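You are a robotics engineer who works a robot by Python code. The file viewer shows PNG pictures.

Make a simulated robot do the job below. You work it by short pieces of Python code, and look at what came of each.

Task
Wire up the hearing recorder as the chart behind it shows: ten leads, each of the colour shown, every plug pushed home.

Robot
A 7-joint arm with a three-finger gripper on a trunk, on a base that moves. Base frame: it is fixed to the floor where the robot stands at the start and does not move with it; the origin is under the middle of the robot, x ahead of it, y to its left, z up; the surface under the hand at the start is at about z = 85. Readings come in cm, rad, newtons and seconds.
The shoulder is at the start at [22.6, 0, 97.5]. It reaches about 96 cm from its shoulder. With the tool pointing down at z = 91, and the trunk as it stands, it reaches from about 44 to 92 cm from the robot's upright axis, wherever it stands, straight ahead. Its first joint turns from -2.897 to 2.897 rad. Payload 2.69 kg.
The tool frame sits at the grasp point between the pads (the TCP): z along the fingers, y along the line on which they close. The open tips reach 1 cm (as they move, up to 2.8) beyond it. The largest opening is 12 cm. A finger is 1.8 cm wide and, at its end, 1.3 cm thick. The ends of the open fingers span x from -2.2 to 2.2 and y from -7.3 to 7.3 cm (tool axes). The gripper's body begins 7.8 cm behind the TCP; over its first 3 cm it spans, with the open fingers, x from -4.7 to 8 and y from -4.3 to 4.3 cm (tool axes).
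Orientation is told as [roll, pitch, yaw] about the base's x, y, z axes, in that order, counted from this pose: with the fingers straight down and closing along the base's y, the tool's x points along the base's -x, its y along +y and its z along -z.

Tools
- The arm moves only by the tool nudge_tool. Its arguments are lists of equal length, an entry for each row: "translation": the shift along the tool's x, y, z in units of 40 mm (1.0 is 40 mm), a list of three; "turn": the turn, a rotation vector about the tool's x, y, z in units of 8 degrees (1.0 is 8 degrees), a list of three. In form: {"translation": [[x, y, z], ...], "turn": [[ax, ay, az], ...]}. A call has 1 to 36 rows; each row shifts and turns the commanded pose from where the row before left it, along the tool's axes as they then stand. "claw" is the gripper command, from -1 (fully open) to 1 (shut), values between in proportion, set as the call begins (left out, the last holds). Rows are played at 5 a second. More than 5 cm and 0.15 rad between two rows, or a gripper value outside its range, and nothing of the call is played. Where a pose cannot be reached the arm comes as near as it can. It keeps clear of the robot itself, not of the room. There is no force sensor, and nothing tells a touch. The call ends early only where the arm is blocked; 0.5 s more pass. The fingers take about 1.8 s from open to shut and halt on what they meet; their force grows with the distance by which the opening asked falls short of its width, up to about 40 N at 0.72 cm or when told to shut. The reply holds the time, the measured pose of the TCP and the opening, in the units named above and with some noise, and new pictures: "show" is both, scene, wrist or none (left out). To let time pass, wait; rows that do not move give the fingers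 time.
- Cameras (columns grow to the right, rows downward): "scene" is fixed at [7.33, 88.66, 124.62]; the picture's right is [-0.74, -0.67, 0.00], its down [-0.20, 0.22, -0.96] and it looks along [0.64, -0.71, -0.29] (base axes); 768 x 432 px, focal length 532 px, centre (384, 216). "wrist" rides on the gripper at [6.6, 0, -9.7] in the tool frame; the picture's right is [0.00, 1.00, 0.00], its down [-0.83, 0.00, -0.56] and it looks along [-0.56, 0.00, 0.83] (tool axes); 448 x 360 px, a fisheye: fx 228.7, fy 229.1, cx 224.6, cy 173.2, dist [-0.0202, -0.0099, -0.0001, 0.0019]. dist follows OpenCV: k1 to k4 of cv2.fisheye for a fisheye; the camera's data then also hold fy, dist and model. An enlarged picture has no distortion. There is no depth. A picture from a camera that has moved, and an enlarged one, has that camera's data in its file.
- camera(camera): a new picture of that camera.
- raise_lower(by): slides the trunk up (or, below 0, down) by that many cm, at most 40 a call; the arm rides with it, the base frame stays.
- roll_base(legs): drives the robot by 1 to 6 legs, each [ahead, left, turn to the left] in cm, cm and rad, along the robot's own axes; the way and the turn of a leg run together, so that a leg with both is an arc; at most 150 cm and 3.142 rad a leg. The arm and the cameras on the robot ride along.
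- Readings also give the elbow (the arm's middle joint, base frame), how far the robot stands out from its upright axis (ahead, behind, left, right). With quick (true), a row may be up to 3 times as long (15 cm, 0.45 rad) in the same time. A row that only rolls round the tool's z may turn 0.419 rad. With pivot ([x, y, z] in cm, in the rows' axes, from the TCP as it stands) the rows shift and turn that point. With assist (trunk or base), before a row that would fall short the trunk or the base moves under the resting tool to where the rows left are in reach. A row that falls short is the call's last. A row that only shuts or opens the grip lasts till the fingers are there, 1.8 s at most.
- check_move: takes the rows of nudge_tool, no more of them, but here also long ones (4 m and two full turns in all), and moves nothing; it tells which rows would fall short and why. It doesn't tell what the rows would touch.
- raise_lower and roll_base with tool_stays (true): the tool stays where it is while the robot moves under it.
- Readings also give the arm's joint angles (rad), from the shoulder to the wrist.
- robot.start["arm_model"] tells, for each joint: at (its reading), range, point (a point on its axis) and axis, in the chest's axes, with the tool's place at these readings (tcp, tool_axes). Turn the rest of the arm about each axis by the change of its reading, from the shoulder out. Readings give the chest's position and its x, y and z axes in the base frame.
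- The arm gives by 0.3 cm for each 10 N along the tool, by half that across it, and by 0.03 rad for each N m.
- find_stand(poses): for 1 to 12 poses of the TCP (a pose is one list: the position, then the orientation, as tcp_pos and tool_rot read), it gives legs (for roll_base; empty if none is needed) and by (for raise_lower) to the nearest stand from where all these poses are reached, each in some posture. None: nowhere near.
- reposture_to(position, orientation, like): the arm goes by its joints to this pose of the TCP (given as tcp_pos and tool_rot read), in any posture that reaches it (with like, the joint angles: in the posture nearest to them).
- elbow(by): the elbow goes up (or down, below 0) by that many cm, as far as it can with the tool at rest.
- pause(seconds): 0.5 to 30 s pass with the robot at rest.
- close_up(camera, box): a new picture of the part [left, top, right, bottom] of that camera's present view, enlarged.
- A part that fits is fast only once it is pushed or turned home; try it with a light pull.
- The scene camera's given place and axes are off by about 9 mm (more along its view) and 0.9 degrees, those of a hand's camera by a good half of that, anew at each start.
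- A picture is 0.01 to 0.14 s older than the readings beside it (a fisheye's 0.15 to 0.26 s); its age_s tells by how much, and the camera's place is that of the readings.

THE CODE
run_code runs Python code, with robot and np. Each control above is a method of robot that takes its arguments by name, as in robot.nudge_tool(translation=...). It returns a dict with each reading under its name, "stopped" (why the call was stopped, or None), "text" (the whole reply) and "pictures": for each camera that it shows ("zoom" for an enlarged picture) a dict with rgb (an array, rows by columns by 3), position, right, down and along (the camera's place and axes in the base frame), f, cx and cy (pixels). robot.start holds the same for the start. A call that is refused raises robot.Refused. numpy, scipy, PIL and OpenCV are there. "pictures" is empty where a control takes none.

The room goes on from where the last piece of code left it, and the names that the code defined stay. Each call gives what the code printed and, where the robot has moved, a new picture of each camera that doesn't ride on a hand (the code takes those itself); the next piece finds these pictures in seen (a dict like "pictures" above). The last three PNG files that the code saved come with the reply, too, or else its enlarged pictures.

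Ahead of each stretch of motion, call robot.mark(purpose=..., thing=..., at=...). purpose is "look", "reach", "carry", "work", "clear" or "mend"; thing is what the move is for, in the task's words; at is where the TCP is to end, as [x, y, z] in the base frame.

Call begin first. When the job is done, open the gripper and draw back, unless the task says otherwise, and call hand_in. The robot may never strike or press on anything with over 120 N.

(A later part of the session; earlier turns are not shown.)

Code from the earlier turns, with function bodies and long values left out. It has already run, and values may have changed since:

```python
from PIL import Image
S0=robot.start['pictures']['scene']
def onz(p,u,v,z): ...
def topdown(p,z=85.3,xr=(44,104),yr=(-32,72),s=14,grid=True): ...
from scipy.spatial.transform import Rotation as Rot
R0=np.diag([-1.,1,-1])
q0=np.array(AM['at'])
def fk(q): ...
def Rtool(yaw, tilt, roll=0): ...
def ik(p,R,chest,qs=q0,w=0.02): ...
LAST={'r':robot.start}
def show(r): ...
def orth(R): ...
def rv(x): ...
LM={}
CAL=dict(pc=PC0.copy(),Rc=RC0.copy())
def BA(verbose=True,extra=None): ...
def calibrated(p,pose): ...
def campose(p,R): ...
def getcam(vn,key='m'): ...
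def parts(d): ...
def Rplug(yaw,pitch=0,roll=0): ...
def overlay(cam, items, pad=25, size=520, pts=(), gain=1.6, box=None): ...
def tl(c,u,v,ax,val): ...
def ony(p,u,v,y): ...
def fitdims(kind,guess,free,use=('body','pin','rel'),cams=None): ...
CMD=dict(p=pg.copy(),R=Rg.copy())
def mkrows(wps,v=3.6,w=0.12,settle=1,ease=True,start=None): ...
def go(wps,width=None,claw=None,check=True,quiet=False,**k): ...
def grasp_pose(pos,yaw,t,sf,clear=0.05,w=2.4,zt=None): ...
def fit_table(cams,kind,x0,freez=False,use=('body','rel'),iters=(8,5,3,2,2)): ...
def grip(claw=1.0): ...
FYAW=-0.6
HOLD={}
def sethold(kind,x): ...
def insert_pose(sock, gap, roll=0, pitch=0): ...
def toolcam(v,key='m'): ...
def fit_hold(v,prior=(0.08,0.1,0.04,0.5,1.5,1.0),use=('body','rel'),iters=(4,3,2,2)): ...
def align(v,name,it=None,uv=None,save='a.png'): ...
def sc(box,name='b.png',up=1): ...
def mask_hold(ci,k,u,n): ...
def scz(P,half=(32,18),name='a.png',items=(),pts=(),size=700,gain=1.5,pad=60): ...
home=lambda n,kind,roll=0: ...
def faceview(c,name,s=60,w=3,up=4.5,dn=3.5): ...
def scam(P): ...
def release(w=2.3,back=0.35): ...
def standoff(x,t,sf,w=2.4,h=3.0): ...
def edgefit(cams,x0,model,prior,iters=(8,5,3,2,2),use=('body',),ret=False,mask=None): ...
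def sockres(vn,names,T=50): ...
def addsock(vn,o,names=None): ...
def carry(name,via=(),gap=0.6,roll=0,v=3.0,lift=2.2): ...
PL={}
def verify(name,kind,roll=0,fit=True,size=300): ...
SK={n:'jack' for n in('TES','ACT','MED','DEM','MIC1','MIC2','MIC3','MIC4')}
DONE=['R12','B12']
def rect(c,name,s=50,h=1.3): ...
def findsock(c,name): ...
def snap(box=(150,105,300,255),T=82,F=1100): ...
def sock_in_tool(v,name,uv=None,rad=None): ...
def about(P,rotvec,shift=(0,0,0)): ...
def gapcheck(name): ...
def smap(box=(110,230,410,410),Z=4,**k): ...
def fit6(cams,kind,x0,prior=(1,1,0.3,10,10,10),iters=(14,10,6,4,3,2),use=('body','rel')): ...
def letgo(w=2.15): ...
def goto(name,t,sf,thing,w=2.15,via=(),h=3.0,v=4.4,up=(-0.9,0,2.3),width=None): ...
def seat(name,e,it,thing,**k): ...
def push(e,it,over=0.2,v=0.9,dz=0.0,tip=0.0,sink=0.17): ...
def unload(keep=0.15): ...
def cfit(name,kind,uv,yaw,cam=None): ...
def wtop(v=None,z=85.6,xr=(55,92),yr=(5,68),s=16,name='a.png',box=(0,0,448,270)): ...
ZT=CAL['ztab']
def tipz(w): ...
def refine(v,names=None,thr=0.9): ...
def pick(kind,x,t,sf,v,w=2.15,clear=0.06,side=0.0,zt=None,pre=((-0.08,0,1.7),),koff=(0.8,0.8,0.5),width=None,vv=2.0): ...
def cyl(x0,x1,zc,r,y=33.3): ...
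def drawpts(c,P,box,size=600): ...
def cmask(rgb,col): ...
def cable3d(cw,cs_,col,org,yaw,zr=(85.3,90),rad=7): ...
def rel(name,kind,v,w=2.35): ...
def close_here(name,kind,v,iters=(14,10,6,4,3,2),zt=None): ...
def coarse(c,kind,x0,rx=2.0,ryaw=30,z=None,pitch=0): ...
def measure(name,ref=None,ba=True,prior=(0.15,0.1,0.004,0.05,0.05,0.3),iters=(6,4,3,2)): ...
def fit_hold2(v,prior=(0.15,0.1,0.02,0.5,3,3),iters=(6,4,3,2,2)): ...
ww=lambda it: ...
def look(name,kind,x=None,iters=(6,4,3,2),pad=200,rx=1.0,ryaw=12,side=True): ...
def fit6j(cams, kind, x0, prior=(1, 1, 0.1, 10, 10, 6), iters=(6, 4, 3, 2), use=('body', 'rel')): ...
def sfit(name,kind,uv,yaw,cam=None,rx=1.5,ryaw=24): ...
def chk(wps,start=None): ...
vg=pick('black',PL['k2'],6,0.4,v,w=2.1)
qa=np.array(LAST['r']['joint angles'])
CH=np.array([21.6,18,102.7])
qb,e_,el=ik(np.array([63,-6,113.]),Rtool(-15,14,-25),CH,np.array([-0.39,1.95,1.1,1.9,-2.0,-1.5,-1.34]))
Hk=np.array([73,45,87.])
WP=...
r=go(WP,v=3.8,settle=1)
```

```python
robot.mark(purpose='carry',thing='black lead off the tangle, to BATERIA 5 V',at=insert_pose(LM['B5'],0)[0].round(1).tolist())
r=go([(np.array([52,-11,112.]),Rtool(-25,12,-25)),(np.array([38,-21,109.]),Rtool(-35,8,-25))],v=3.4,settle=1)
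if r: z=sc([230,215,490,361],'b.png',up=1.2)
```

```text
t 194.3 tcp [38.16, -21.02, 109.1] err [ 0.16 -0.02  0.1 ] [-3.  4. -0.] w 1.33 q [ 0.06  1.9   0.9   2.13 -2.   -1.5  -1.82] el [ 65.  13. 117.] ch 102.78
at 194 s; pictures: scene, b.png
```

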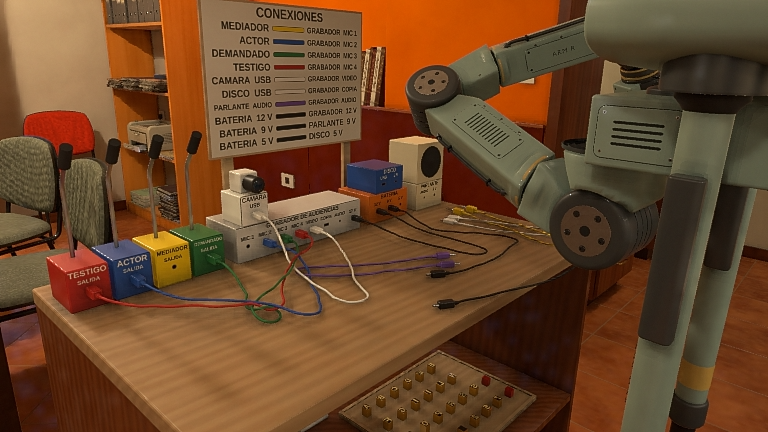

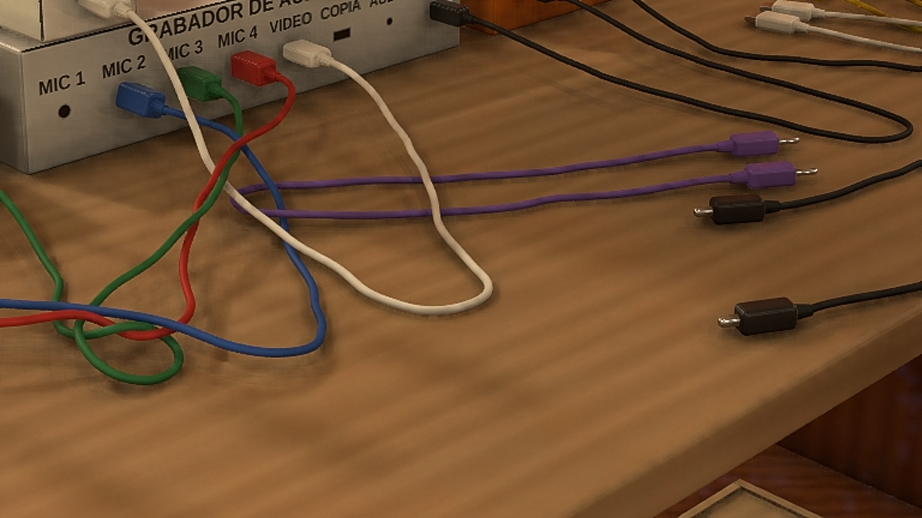

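```python
p,R=insert_pose(LM['B5'],0.95+0.65)
go([(np.array([52,-16,106]),Rtool(-12,6,-12)),(np.array([67,-13,99]),Rtool(4,6)),(p+[-5,-0.6,2.0],Rtool(2,6)),(p+[-1.2,0,0.1],R),(p,R)],v=4.0,settle=3)
e,it,v=measure('B5',vg,iters=(10,6,4,3,2))
```

```text
t 198.2 tcp [86.74, -9.32, 90.37] err [ 0.12  0.02 -0.07] [-4.  3.  3.] w 1.33 q [-0.22  1.73  1.46  1.37 -1.61 -1.66 -1.15] el [ 67.  22. 109.] ch 102.72
  B5 [-0.08 -0.06];  P9 [-0.07 -0.04];  PA [-0.08 -0.04]; pose fix [0.008 0.074 0.042] tool-cmd [ 0.076  0.162 -0.002]
in hand: d [ 0.021 -0.008  0.   ] roll,pitch,yaw [ 0.    -0.001 -0.139] res 0.63 133
socket off [-0.009 -0.014] score 0.92
tip->socket (along, left, up) [ 0.556 -0.161  0.003] axis yaw,pitch deg [-0.013 -0.15 ]
at 198 s; pictures: scene, m.png
```

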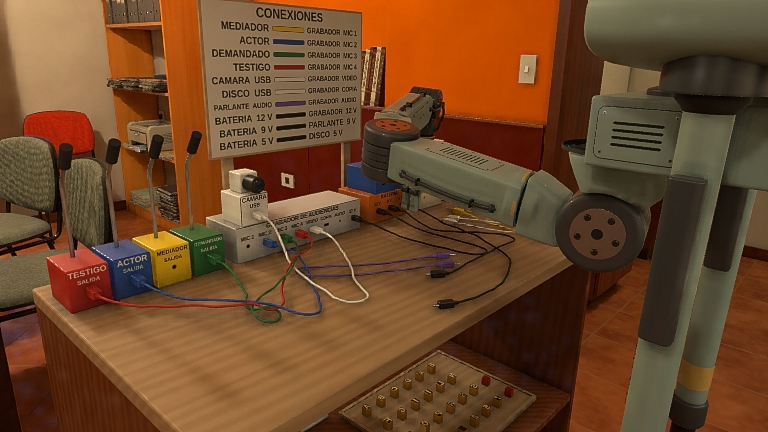

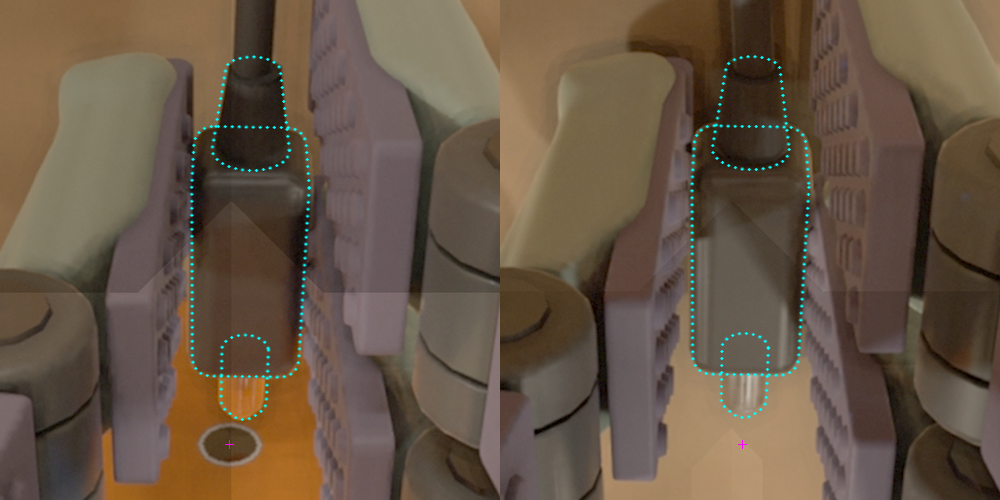

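```python
g,vh=seat('B5',e,it,'push black plug home in BATERIA 5 V',over=0.35,tip=0.005,v=0.6)
print(g)
```

```text
t 199.7 stop None err [-0.31  0.21  0.26] [ 7. 17. -1.] w 1.33
in hand: d [ 0.     0.004 -0.   ] roll,pitch,yaw [-0.    -0.001 -0.031] res 0.51 122
front gap [ 0.174 -0.045 -0.138] chest [1.0, -0.0009, 0.0011]
[ 0.174 -0.045 -0.138]
at 200 s; pictures: scene, f.png
```

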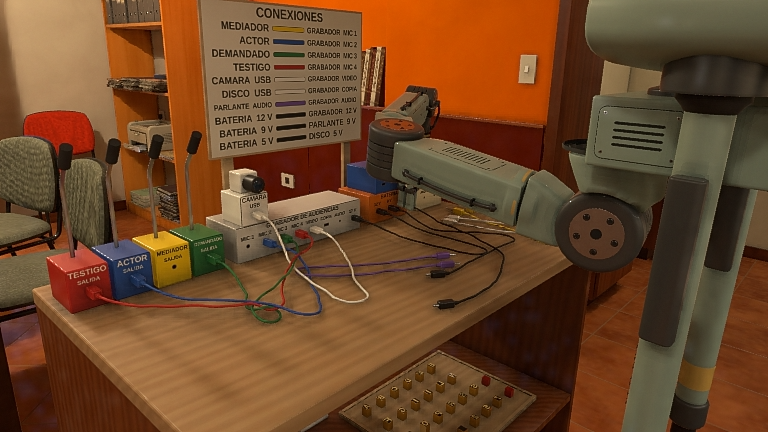

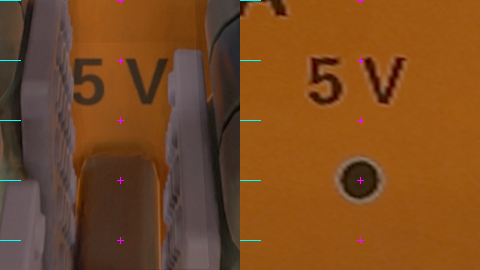

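```python
import inspect
DONE.append('B5')
z=sc([400,240,528,312],'b.png')
z2=sc([420,280,484,316],'c.png')
print(onz(calibrated(S0,CAL['scene']),445,304,ZT+0.6))
M=smap((330,180,560,330),4)
Image.fromarray(topdown(M,xr=(44,96),yr=(-32,40),s=14)).save('a.png')
```

```text
[52.351 24.655 85.707]
at 200 s; pictures: b.png, c.png, a.png
```

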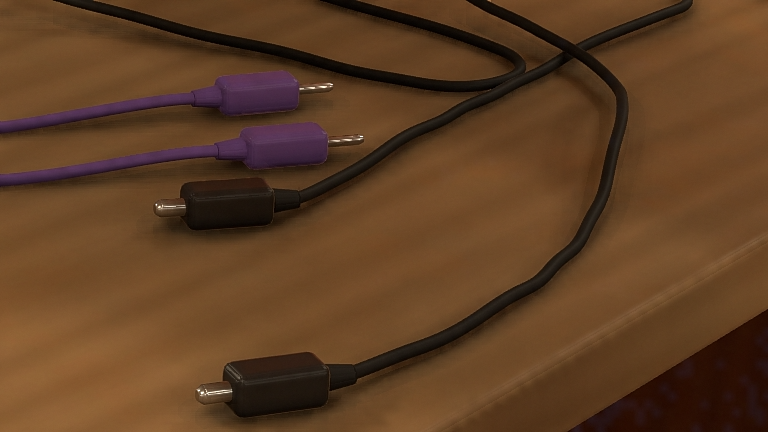

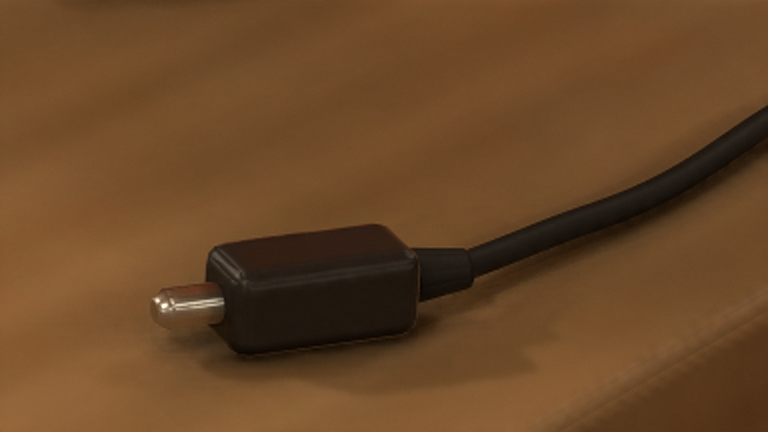

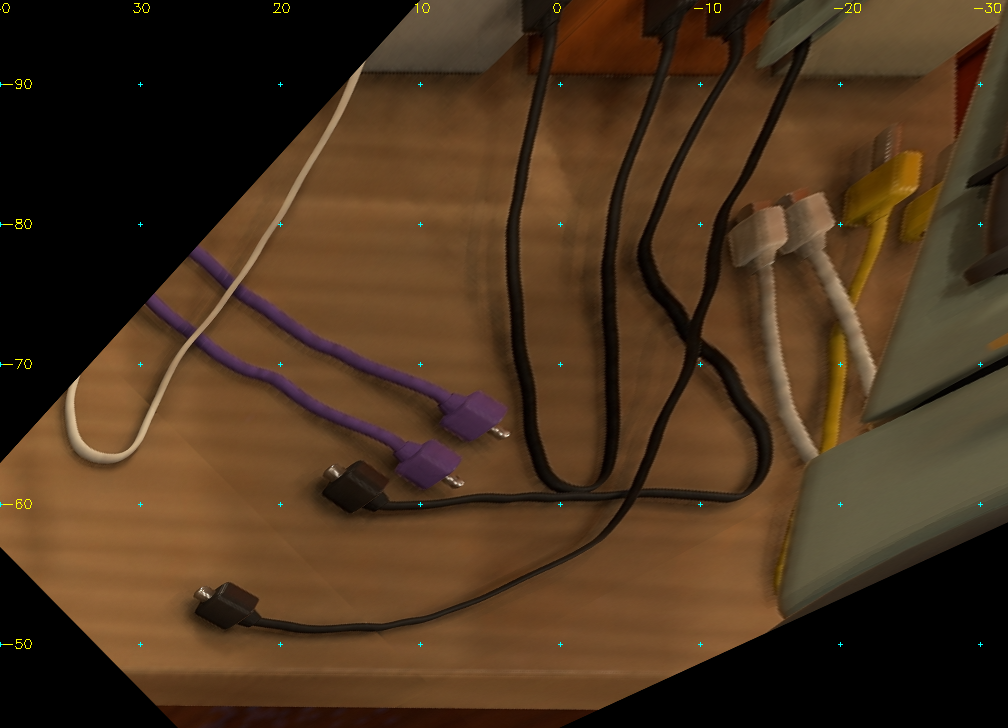

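```python
im=sfit('k1b','black',(445,304),60)
Image.fromarray(im).save('a.png')
print(PL['k1b'])
p,R=standoff(PL['k1b'],6,0.5,w=2.15,h=3)
pg,Rg=grasp_pose([*PL['k1b'][:2],0],PL['k1b'][2],6,0.5,w=2.15)
print(p,pg)
c0=CMD['p']
chk([(c0+[-1.2,0,2.5],CMD['R']),(np.array([76,0,97.]),Rtool(20,6)),(p,R),(pg,Rg)])
```

```text
plug6 [52.897 25.76  85.722 60.722  0.047 -2.64 ] res 0.13 127 lowest {'body': np.float64(-0.0), 'pin': np.float64(0.35), 'rel': np.float64(0.21)}
plug [52.914 25.734 60.625 85.107] res 0.26 128
[52.914 25.734 60.625 85.107]
[51.09  22.495 91.041] [51.458 23.148 88.041]
would fall short: row 3, 4 (row 3: joint 4 at its end (1 is at the shoulder); short by 7.9 cm and 0.157 rad; the last pose is in reach with the trunk moved by -15.0 cm; with assist the robot looks for a place from which the rows are in reach)
at 200 s; pictures: scene, a.png
```

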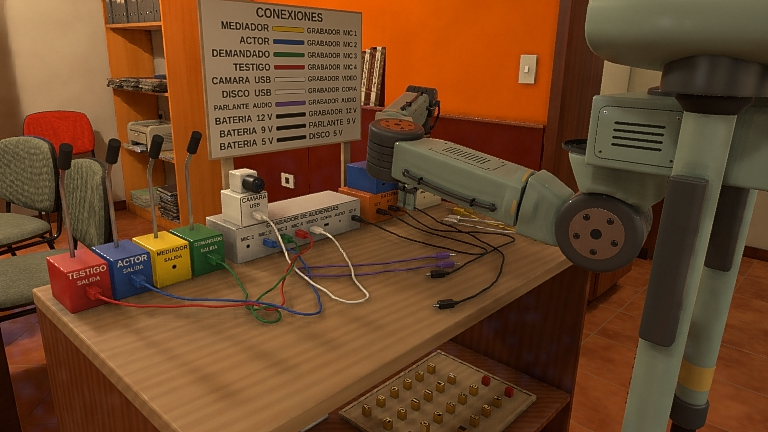

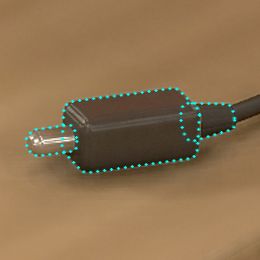

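```python
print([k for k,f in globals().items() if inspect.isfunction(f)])
print(robot.start['arm_model'])
print(LAST['r']['text'])
```

```text
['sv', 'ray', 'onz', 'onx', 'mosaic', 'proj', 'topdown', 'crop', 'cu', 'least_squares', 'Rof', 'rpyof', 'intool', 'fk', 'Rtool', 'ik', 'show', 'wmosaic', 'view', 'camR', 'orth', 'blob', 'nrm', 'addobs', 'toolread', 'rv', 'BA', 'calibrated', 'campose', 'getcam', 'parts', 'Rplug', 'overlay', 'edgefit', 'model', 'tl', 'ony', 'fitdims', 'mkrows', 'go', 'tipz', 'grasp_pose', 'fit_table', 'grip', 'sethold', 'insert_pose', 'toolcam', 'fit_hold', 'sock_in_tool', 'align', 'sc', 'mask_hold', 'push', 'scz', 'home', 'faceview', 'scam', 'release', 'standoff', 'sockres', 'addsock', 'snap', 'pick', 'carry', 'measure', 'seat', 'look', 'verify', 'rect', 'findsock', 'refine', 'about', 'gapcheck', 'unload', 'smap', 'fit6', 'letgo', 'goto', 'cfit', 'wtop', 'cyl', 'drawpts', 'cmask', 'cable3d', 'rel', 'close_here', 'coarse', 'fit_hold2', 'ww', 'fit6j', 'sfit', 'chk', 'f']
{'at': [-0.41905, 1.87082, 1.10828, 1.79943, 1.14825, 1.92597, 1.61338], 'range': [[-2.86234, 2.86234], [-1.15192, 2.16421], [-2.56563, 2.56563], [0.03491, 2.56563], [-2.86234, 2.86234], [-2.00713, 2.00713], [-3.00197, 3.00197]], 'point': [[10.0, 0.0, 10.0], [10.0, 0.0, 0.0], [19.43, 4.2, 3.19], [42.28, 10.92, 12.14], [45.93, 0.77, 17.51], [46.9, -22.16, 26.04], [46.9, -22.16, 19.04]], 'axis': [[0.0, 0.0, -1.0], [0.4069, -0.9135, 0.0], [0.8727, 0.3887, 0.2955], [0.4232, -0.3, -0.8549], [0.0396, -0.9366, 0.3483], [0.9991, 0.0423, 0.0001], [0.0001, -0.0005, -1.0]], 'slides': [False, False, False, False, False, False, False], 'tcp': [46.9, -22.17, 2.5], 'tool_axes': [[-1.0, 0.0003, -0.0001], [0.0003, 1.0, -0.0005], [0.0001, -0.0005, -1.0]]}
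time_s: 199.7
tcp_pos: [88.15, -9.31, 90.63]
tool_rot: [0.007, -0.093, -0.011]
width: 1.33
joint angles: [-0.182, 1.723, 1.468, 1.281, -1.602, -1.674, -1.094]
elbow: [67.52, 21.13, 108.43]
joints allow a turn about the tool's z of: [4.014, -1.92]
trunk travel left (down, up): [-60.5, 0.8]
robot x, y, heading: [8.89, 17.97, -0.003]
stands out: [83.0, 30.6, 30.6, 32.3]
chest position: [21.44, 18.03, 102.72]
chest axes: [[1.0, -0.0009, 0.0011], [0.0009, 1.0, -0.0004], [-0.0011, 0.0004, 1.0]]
at 200 s; pictures: none, as the robot has not moved
```

```python
for q4 in [0.035,0.3,0.5,0.7,1.0,2.45,2.5,2.566]:
    q=q0.copy();q[3]=q4;pts=fk(q)[2];print(q4,np.linalg.norm(pts[5]-pts[1]).round(1))
print(SK,DONE)
print(HOLD)
```

```text
0.035 72.1
0.3 72.3
0.5 71.5
0.7 70.1
1.0 66.6
2.45 31.0
2.5 29.4
2.566 27.2
{'TES': 'jack', 'ACT': 'jack', 'MED': 'jack', 'DEM': 'jack', 'MIC1': 'jack', 'MIC2': 'jack', 'MIC3': 'jack', 'MIC4': 'jack', 'VIDEO': 'usb', 'COPIA': 'usb', 'DU': 'usb', 'CAM': 'usb', 'R12': 'black', 'B12': 'black', 'B9': 'black', 'B5': 'black', 'P9': 'black', 'D5': 'black', 'AUDIO': 'purple', 'PA': 'purple'} ['R12', 'B12', 'TES', 'DEM', 'MIC3', 'ACT', 'MIC2', 'VIDEO', 'CAM', 'MIC4', 'B9', 'B5']
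{'kind': 'black', 'pos': array([-2.614, -0.031,  2.619]), 'R': array([[-0.995, -0.004, -0.105],
       [-0.004,  1.   , -0.   ],
       [ 0.105,  0.   , -0.995]]), 'sunk': 0.0595}
at 200 s; pictures: none, as the robot has not moved
```

```python
def ins(n,t,gap=1.5,roll=0):
    R=Rtool(FYAW,t,roll);A=R@np.array([-2.2,0,tipz(1.3)]);p=LM[n]-Rplug(FYAW)[:,0]*(gap+0.5)-A-[0,0,0.2];return p,R
for sh in ([8,12,0],[8,10,0],[7,12,0],[9,8,0]):
    sh=np.array(sh,float);c0=CMD['p']+[-2,0,3.5]
    W=[(c0,CMD['R']),(c0+sh,CMD['R']),(np.array([72,6,97.])+sh,Rtool(25,6)),(p+sh,R),(pg+sh,Rg),(pg+sh+[1,0,4],Rg),(np.array([72,2,99.])+sh,Rtool(20,6)),(ins('D5',6)[0]+sh,ins('D5',6)[1]),(ins('D5',6,-0.4)[0]+sh,ins('D5',6)[1])]
    print(sh,end=' ');chk(W)
    q=np.array(LAST['r']['joint angles']);ch=np.array(LAST['r']['chest position'])
    for (a,b) in W:
        q,er,el=ik(a,b,ch,q);print('   ',(a-sh).round(0),q.round(2),round(er,2),(el-sh).round(0))
```

```text
[ 8. 12.  0.] every row is in reach
    [ 78. -22.  94.] [-0.2   1.77  1.43  1.33 -1.63 -1.71 -1.14] 0.0 [ 59.  10. 110.]
    [ 86. -10.  94.] [-0.34  1.76  1.43  1.16 -1.61 -1.69 -0.82] 0.0 [ 58.  15. 110.]
    [72.  6. 97.] [-0.92  1.78  1.27  1.83 -1.75 -1.78 -1.38] 0.0 [ 47.  32. 111.]
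    [51. 22. 91.] [-1.69  1.62  1.19  2.41 -1.79 -1.81 -1.8 ] 0.0 [ 22.  42. 106.]
    [51. 23. 88.] [-1.71  1.58  1.28  2.42 -1.69 -1.78 -1.77] 0.0 [ 22.  42. 104.]
    [52. 23. 92.] [-1.67  1.63  1.18  2.36 -1.79 -1.82 -1.77] 0.0 [ 23.  42. 106.]
    [72.  2. 99.] [-0.83  1.8   1.24  1.79 -1.77 -1.81 -1.37] 0.0 [ 49.  29. 112.]
    [87. -7. 96.] [-0.37  1.78  1.4   1.14 -1.62 -1.74 -0.78] 0.0 [ 57.  15. 111.]
    [89. -7. 96.] [-0.31  1.78  1.41  1.02 -1.6  -1.73 -0.71] 0.0 [ 58.  13. 111.]
[ 8. 10.  0.] every row is in reach
    [ 78. -20.  94.] [-0.2   1.77  1.43  1.33 -1.63 -1.71 -1.14] 0.0 [ 59.  12. 110.]
    [ 86. -10.  94.] [-0.29  1.76  1.44  1.13 -1.6  -1.69 -0.84] 0.0 [ 58.  15. 110.]
    [72.  6. 97.] [-0.88  1.79  1.28  1.82 -1.75 -1.78 -1.42] 0.0 [ 48.  33. 111.]
    [51. 22. 91.] [-1.65  1.63  1.18  2.44 -1.81 -1.8  -1.87] 0.0 [ 24.  44. 106.]
    [51. 23. 88.] [-1.67  1.59  1.27  2.45 -1.71 -1.77 -1.85] 0.0 [ 23.  44. 104.]
    [52. 23. 92.] [-1.63  1.64  1.18  2.38 -1.81 -1.81 -1.84] 0.0 [ 25.  44. 107.]
    [72.  2. 99.] [-0.78  1.81  1.25  1.78 -1.78 -1.81 -1.4 ] 0.0 [ 50.  30. 112.]
    [87. -7. 96.] [-0.32  1.79  1.41  1.11 -1.62 -1.74 -0.79] 0.0 [ 58.  16. 111.]
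    [89. -7. 96.] [-0.27  1.79  1.42  0.99 -1.6  -1.73 -0.73] 0.0 [ 58.  14. 111.]
[ 7. 12.  0.] every row is in reach
    [ 79. -22.  94.] [-0.2   1.77  1.43  1.33 -1.63 -1.71 -1.14] 0.0 [ 60.  10. 110.]
    [ 86. -10.  94.] [-0.36  1.75  1.43  1.22 -1.61 -1.7  -0.85] 0.0 [ 59.  15. 110.]
    [72.  6. 97.] [-0.94  1.78  1.26  1.86 -1.76 -1.79 -1.4 ] 0.0 [ 48.  32. 111.]
    [51. 22. 91.] [-1.72  1.61  1.18  2.44 -1.8  -1.82 -1.8 ] 0.0 [ 22.  42. 105.]
    [51. 23. 88.] [-1.73  1.57  1.27  2.45 -1.7  -1.79 -1.77] 0.0 [ 22.  42. 104.]
    [52. 23. 92.] [-1.69  1.62  1.17  2.38 -1.8  -1.83 -1.77] 0.0 [ 23.  42. 106.]
    [72.  2. 99.] [-0.84  1.8   1.23  1.83 -1.78 -1.81 -1.39] 0.0 [ 50.  30. 112.]
    [87. -7. 96.] [-0.39  1.78  1.39  1.19 -1.63 -1.74 -0.81] 0.0 [ 58.  16. 111.]
    [89. -7. 96.] [-0.34  1.78  1.41  1.08 -1.61 -1.74 -0.75] 0.0 [ 59.  14. 111.]
[9. 8. 0.] every row is in reach
    [ 77. -18.  94.] [-0.2   1.77  1.43  1.33 -1.63 -1.71 -1.14] 0.0 [ 58.  14. 110.]
    [ 86. -10.  94.] [-0.22  1.76  1.45  1.03 -1.6  -1.69 -0.81] 0.0 [ 58.  14. 110.]
    [72.  6. 97.] [-0.82  1.79  1.29  1.78 -1.75 -1.78 -1.44] 0.0 [ 49.  33. 112.]
    [51. 22. 91.] [-1.58  1.65  1.19  2.43 -1.81 -1.79 -1.94] 0.0 [ 25.  46. 107.]
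    [51. 23. 88.] [-1.6   1.61  1.28  2.45 -1.72 -1.76 -1.92] 0.0 [ 25.  46. 105.]
    [52. 23. 92.] [-1.56  1.66  1.19  2.38 -1.82 -1.8  -1.91] 0.0 [ 26.  46. 107.]
    [72.  2. 99.] [-0.72  1.82  1.27  1.74 -1.77 -1.8  -1.41] 0.0 [ 51.  30. 113.]
    [87. -7. 96.] [-0.25  1.79  1.43  1.01 -1.61 -1.73 -0.77] 0.0 [ 57.  15. 111.]
    [89. -7. 96.] [-0.18  1.79  1.44  0.88 -1.59 -1.73 -0.7 ] 0.0 [ 58.  13. 111.]
at 200 s; pictures: scene
```

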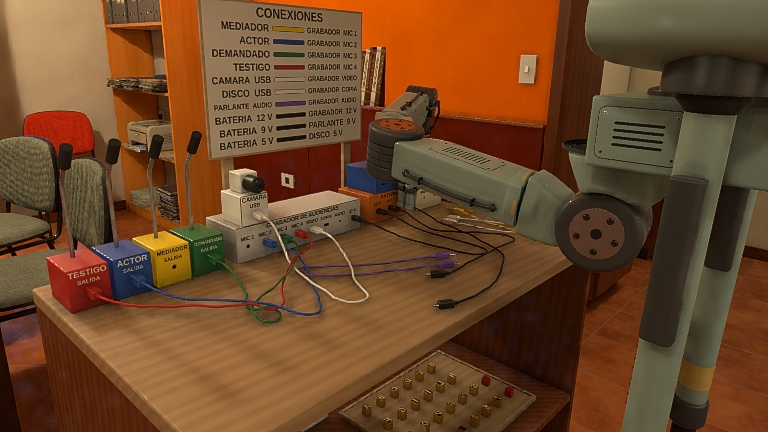

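```python
c0=CMD['p'].copy();Pw=np.array([80.5,-4.,97.])
robot.mark(purpose='clear',thing='black plug in BATERIA 5 V',at=Pw.tolist())
unload();letgo(2.1)
c0=CMD['p'].copy()
r=go([(c0+[-0.9,0,2.3],CMD['R']),(c0+[-3.0,1.0,4.8],CMD['R']),(Pw,Rtool(4,6))],v=4.0,settle=3)
va=snap(box=(150,105,300,262),T=85);print('before',va['tool'][0]-va['cmd'][0]);refine(va)
robot.mark(purpose='reach',thing='free black plug of the 5 V lead',at=pg.round(1).tolist())
r=robot.roll_base(legs=[[-8,-12,0]],tool_stays=True);show(r);print(r['text'])
```

```text
back 0.24
open t 200.7 w 2.1
t 202.4 tcp [80.56, -3.88, 97.08] err [0.06 0.12 0.08] [ 0. -2.  1.] w 2.1 q [-0.4   1.8   1.33  1.63 -1.71 -1.77 -1.33] el [ 65.  28. 112.] ch 102.75
before [0.059 0.134 0.155]
  COPIA [ 0.2 -0.1];  DU [ 0.11 -0.03];  P9 [0.11 0.01];  AUDIO [ 0.17 -0.09];  PA [0.1  0.01]; pose fix [ 0.032 -0.083  0.002] tool-cmd [0.091 0.051 0.157]
t 205.9 stop None tcp [80.62, -3.73, 97.07] rot [0.0, -0.102, 0.073] w 2.1 q [-0.567, 1.768, 1.325, 1.461, -1.656, -1.777, -0.991] el [54.91, 22.08, 110.46] base [0.96, 6.21, 0.003] chest [13.54, 5.98, 102.69]
time_s: 205.9
tcp_pos: [80.62, -3.73, 97.07]
tool_rot: [0.0, -0.102, 0.073]
width: 2.1
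joint angles: [-0.567, 1.768, 1.325, 1.461, -1.656, -1.777, -0.991]
elbow: [54.91, 22.08, 110.46]
trunk travel left (down, up): [-60.4, 0.9]
robot x, y, heading: [0.96, 6.21, 0.003]
stands out: [83.5, 30.6, 30.6, 30.6]
chest position: [13.54, 5.98, 102.69]
chest axes: [[1.0, 0.0005, -0.0001], [-0.0005, 1.0, 0.0002], [0.0001, -0.0002, 1.0]]
at 206 s; pictures: scene, 1122_zoom.png, 1123_zoom.png, 1124_zoom.png
```

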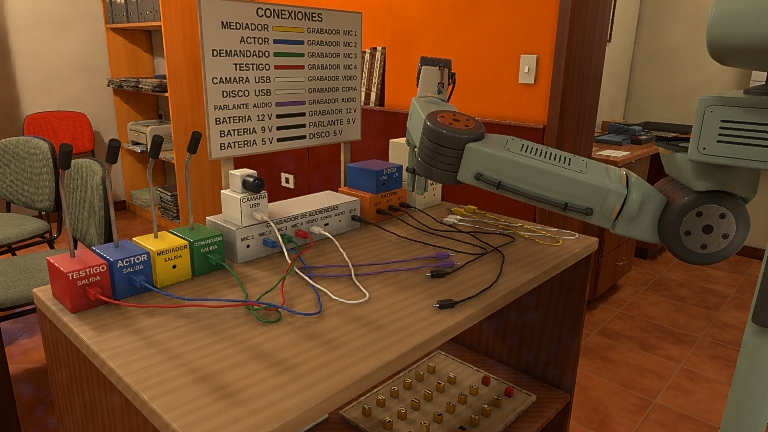

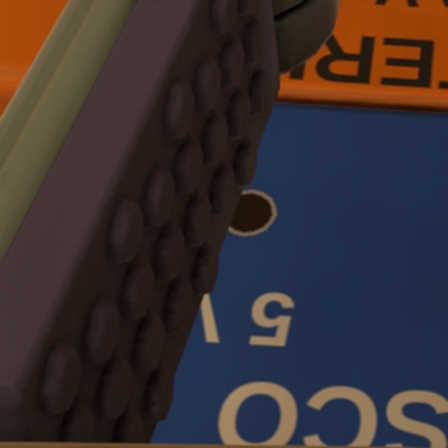

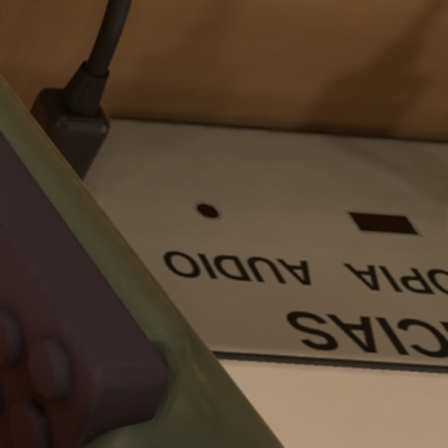

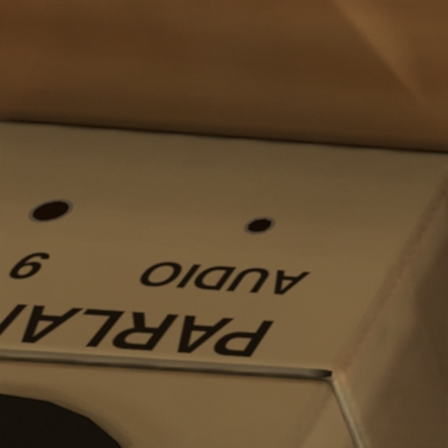

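```python
vb=snap(box=(150,105,300,262),T=85);print('after',vb['tool'][0]-vb['cmd'][0],Rot.from_matrix(vb['tool'][1]@vb['cmd'][1].T).as_rotvec()*1000);refine(vb)
ims=[verify(n,'black') for n in ('B12','B9','B5')]
Image.fromarray(np.hstack(ims)).save('a.png')
M=smap((330,160,600,330),4)
Image.fromarray(topdown(M,xr=(44,96),yr=(-34,40),s=14)).save('b.png')
z=sc([430,190,590,280],'c.png')
```

```text
after [0.086 0.235 0.031] [-0.194  2.713  3.187]
  COPIA [ 0.05 -0.19];  P9 [ 0.13 -0.05];  AUDIO [ 0.03 -0.18];  PA [ 0.09 -0.06]; pose fix [-0.039 -0.015  0.156] tool-cmd [0.047 0.22  0.187]
B12 depth,z,roll [-0.02  -0.041 -2.412] res 0.53 121
B9 depth,z,roll [-0.022 -0.022 -2.759] res 0.43 125
B5 depth,z,roll [ 0.004  0.015 -1.689] res 0.25 126
at 206 s; pictures: a.png, b.png, c.png
```

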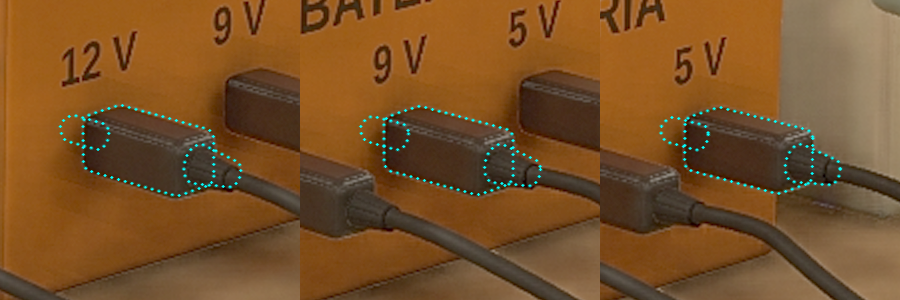

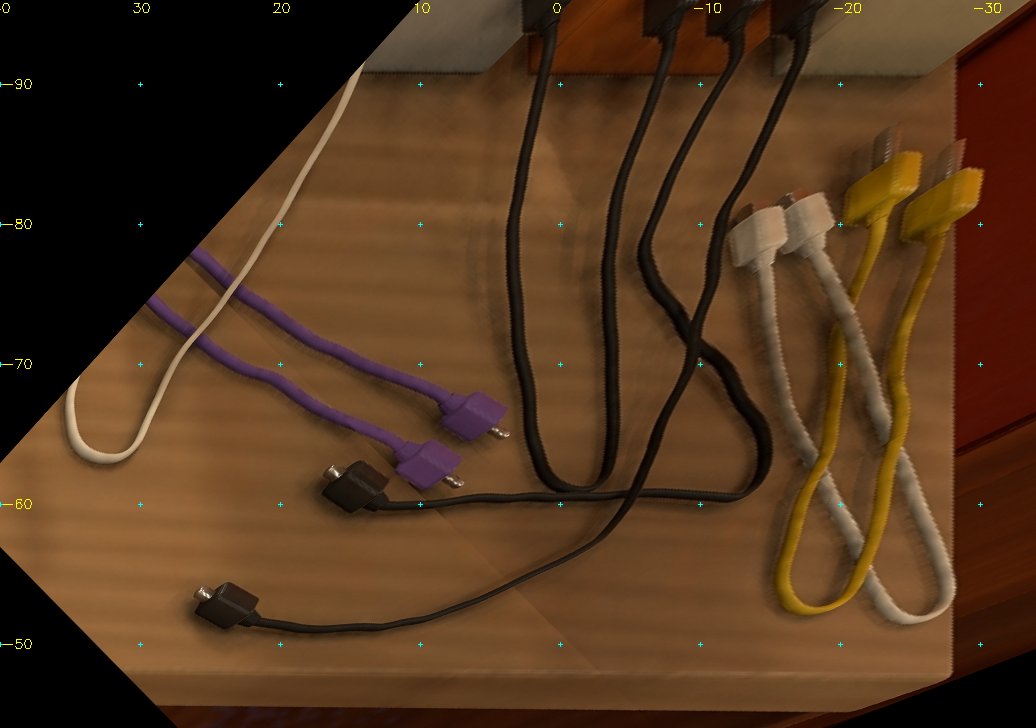

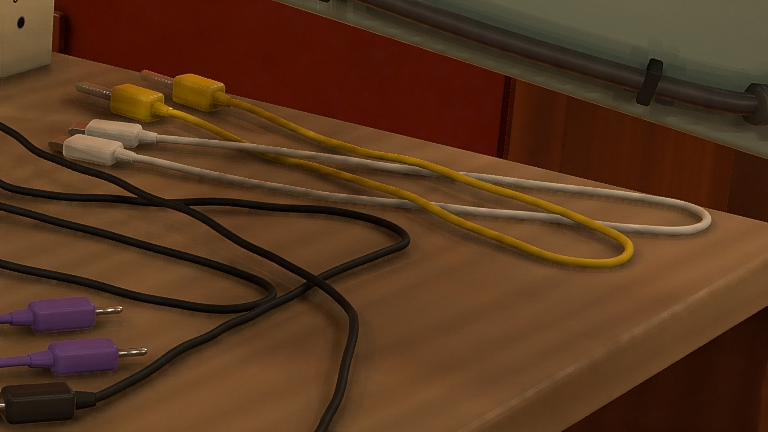

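```python
CMD['p']=CMD['p']+[-0.04,0.15,0.02];CMD['R']=rv(np.array([0,0.0015,0.0015]))@CMD['R']
p,R=standoff(PL['k1b'],6,0.5,w=2.1,h=3)
robot.mark(purpose='reach',thing='free black plug of the 5 V lead',at=pg.round(1).tolist())
r=go([(np.array([64,11,96.]),Rtool(35,6)),(p+[0.3,-0.6,1.2],Rtool(58,6)),(p,R)],v=4.4,settle=3)
if r:
    v=look('k1b','black');rel('k1b','black',v,2.1);print(v['tool'][0]-v['cmd'][0])
```

```text
t 209.0 tcp [51.16, 22.67, 91.09] err [0.07 0.18 0.05] [-1. -3. -1.] w 2.1 q [-1.74  1.73  1.23  2.41 -1.83 -1.69 -1.76] el [ 21.  42. 109.] ch 102.7
plug6 [52.826 25.424 85.704 61.206 -3.132  1.459] res 0.22 143 lowest {'body': np.float64(-0.0), 'pin': np.float64(0.28), 'rel': np.float64(0.34)}
plug [52.848 25.444 60.998 85.107] res 0.36 140
sf 0.84 side -0.07 clear 3.1
[0.074 0.104 0.054]
at 209 s; pictures: scene, l.png
```

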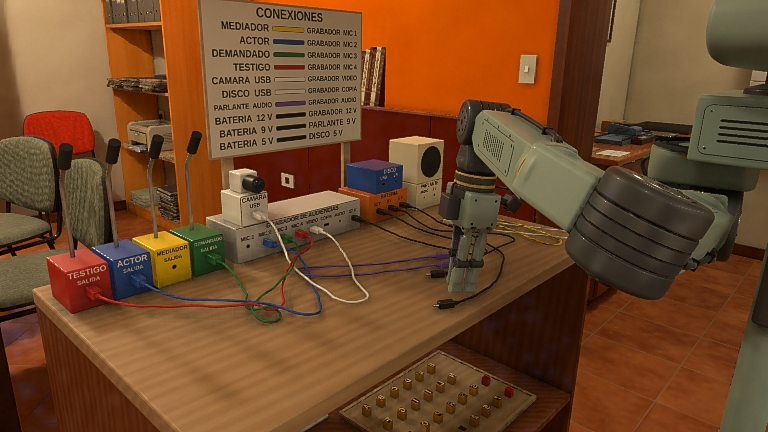

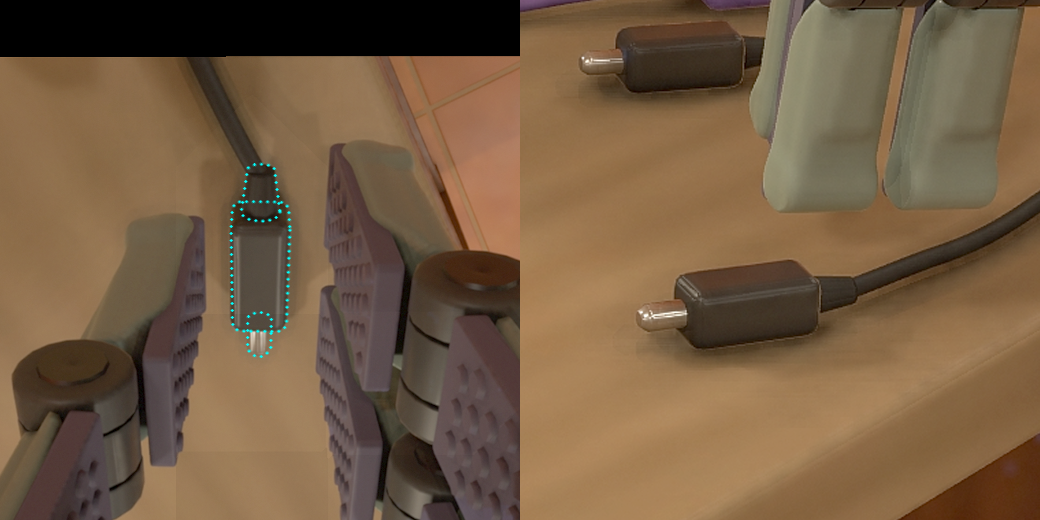

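```python
vg=pick('black',PL['k1b'],6,0.5,v,w=2.1)
```

```text
t 210.3 tcp [51.51, 22.77, 87.94] err [ 0.16  0.   -0.08] [-2. -0.  2.] w 2.1 q [-1.74  1.69  1.32  2.43 -1.74 -1.66 -1.78] el [ 21.  42. 108.] ch 102.7
grip t 211.2 tcp [51.49, 22.92, 88.15] err [0.14 0.15 0.13] w 1.31 None
in hand: d [ 0.007 -0.    -0.   ] roll,pitch,yaw [ 0.    -0.    -0.074] res 0.73 134
grasp pose - plan [0.01  0.004 0.112]
at 211 s; pictures: scene, g.png
```

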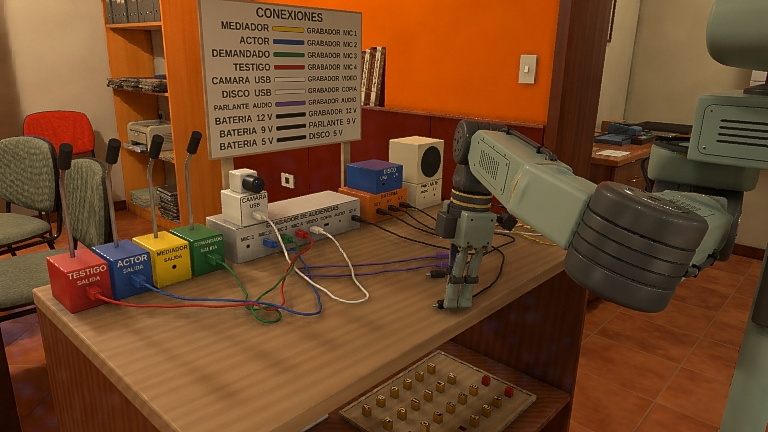

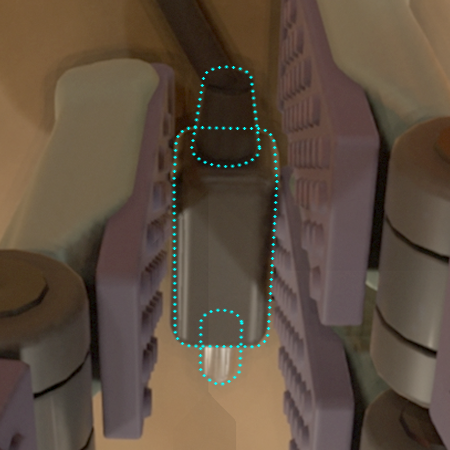

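```python
robot.mark(purpose='carry',thing='black plug to DISCO 5 V',at=insert_pose(LM['D5'],1.55)[0].round(1).tolist())
r=carry('D5',via=[(np.array([55,18,97.]),Rtool(50,6)),(np.array([67,6,102.]),Rtool(25,6)),(np.array([80,-4.5,99.5]),Rtool(5,6))],gap=0.6,v=3.4)
if r: e,it,v=measure('D5',vg)
```

```text
t 215.5 tcp [86.67, -7.11, 96.85] err [0.09 0.23 0.13] [-3.  1.  1.] w 1.31 q [-0.37  1.83  1.46  1.13 -1.7  -1.7  -0.77] el [ 57.  15. 112.] ch 102.54
  COPIA [ 0.19 -0.06];  P9 [0.05 0.05];  AUDIO [ 0.16 -0.05];  PA [0.08 0.07]; pose fix [ 0.024 -0.056 -0.05 ] tool-cmd [0.112 0.119 0.103]
in hand: d [ 0.007 -0.009 -0.   ] roll,pitch,yaw [ 0.001 -0.001 -0.169] res 0.55 133
socket off [ 0.021 -0.008] score 0.72
tip->socket (along, left, up) [ 0.481 -0.077 -0.105] axis yaw,pitch deg [-0.215 -0.04 ]
at 216 s; pictures: scene, m.png
```

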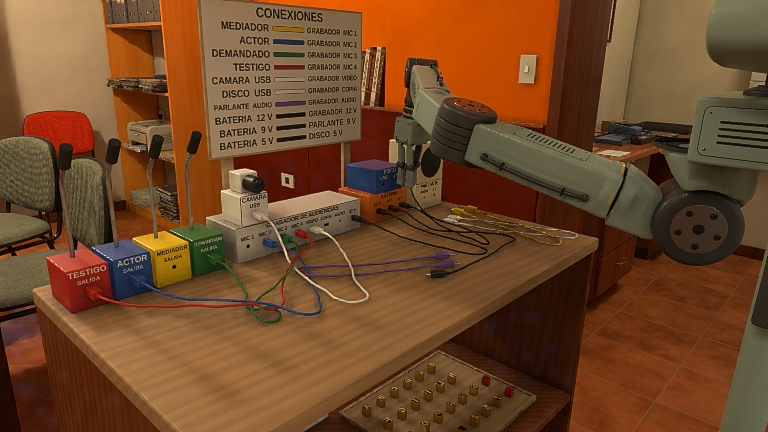

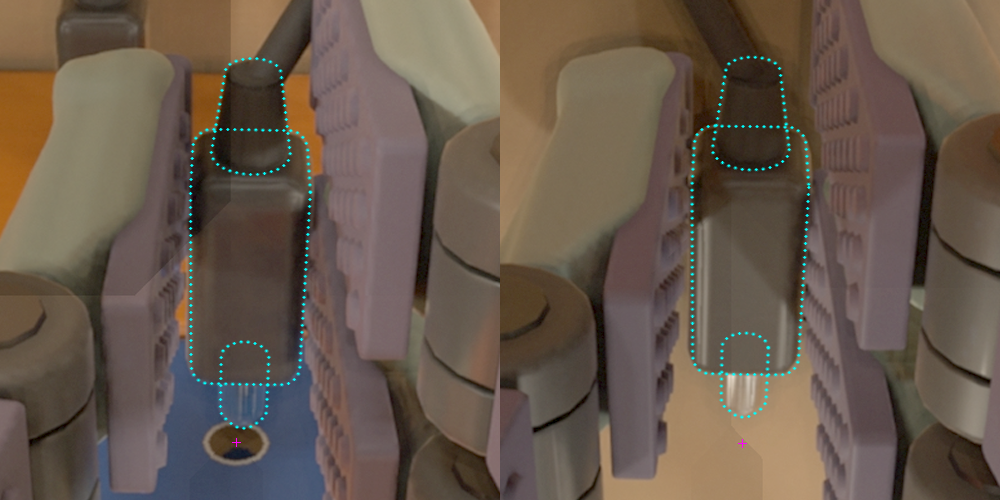

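```python
g,vh=seat('D5',e,it,'push black plug home in DISCO 5 V',over=0.35,tip=0.005,v=0.6)
print(g)
z=sc([380,165,444,201],'b.png')
```

```text
t 217.0 stop None err [-0.33  0.26  0.32] [ 0. 19.  1.] w 1.31
in hand: d [ 0.05  -0.001  0.   ] roll,pitch,yaw [ 0.001 -0.    -0.153] res 0.43 123
front gap [ 0.122 -0.132 -0.123] chest [1.0, 0.0006, 0.0014]
[ 0.122 -0.132 -0.123]
at 217 s; pictures: scene, f.png, b.png
```

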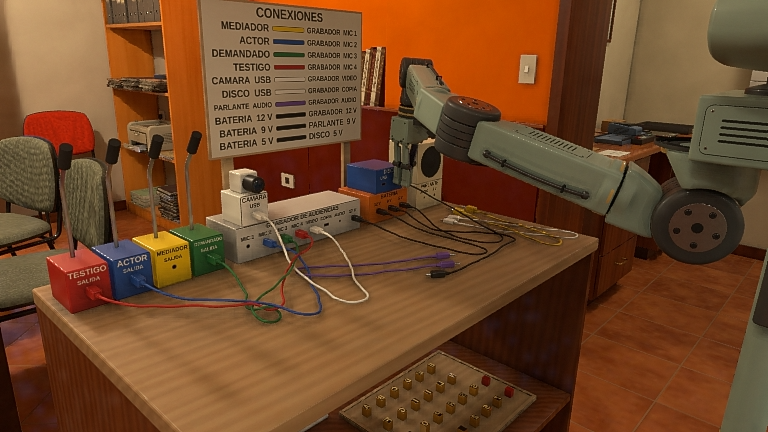

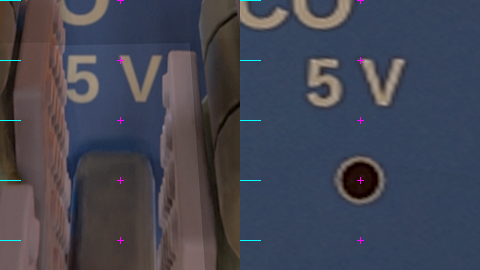

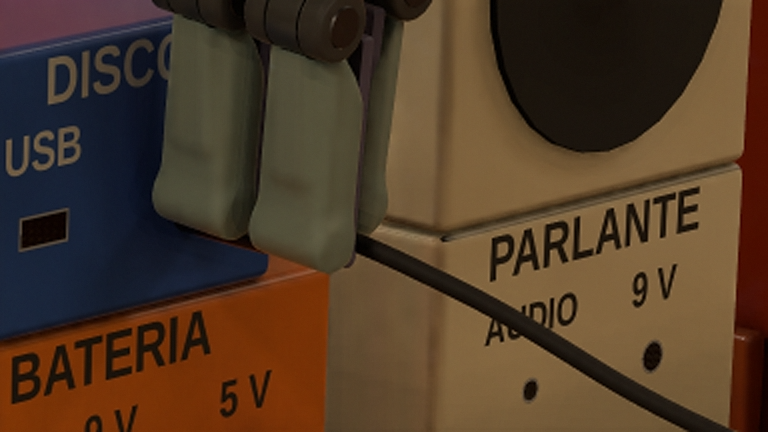

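```python
DONE.append('D5')
M=smap((20,160,600,400),3)
Image.fromarray(topdown(M,xr=(44,96),yr=(-34,70),s=13)).save('b.png')
S_=calibrated(S0,CAL['scene'])
im1=sfit('y2','jack',(430+198/4.8,190+92/4.8),-10)
im2=sfit('y1','jack',(430+138/4.8,190+102/4.8),-10)
Image.fromarray(np.hstack([im1,im2])).save('a.png');print(PL['y2'],PL['y1'])
```

```text
plug6 [ 81.618 -25.809  85.824 -10.037   0.142  -0.197] res 0.25 137 lowest {'body': np.float64(-0.02), 'pin': np.float64(0.4), 'rel': np.float64(0.29)}
plug [ 81.597 -25.778 -10.116  85.107] res 0.28 138
plug6 [ 82.807 -21.531  85.824  -6.58   -0.069   0.307] res 0.2 130 lowest {'body': np.float64(-0.01), 'pin': np.float64(0.4), 'rel': np.float64(0.3)}
plug [ 82.792 -21.508  -6.394  85.107] res 0.23 130
[ 81.597 -25.778 -10.116  85.107] [ 82.792 -21.508  -6.394  85.107]
at 217 s; pictures: b.png, a.png
```

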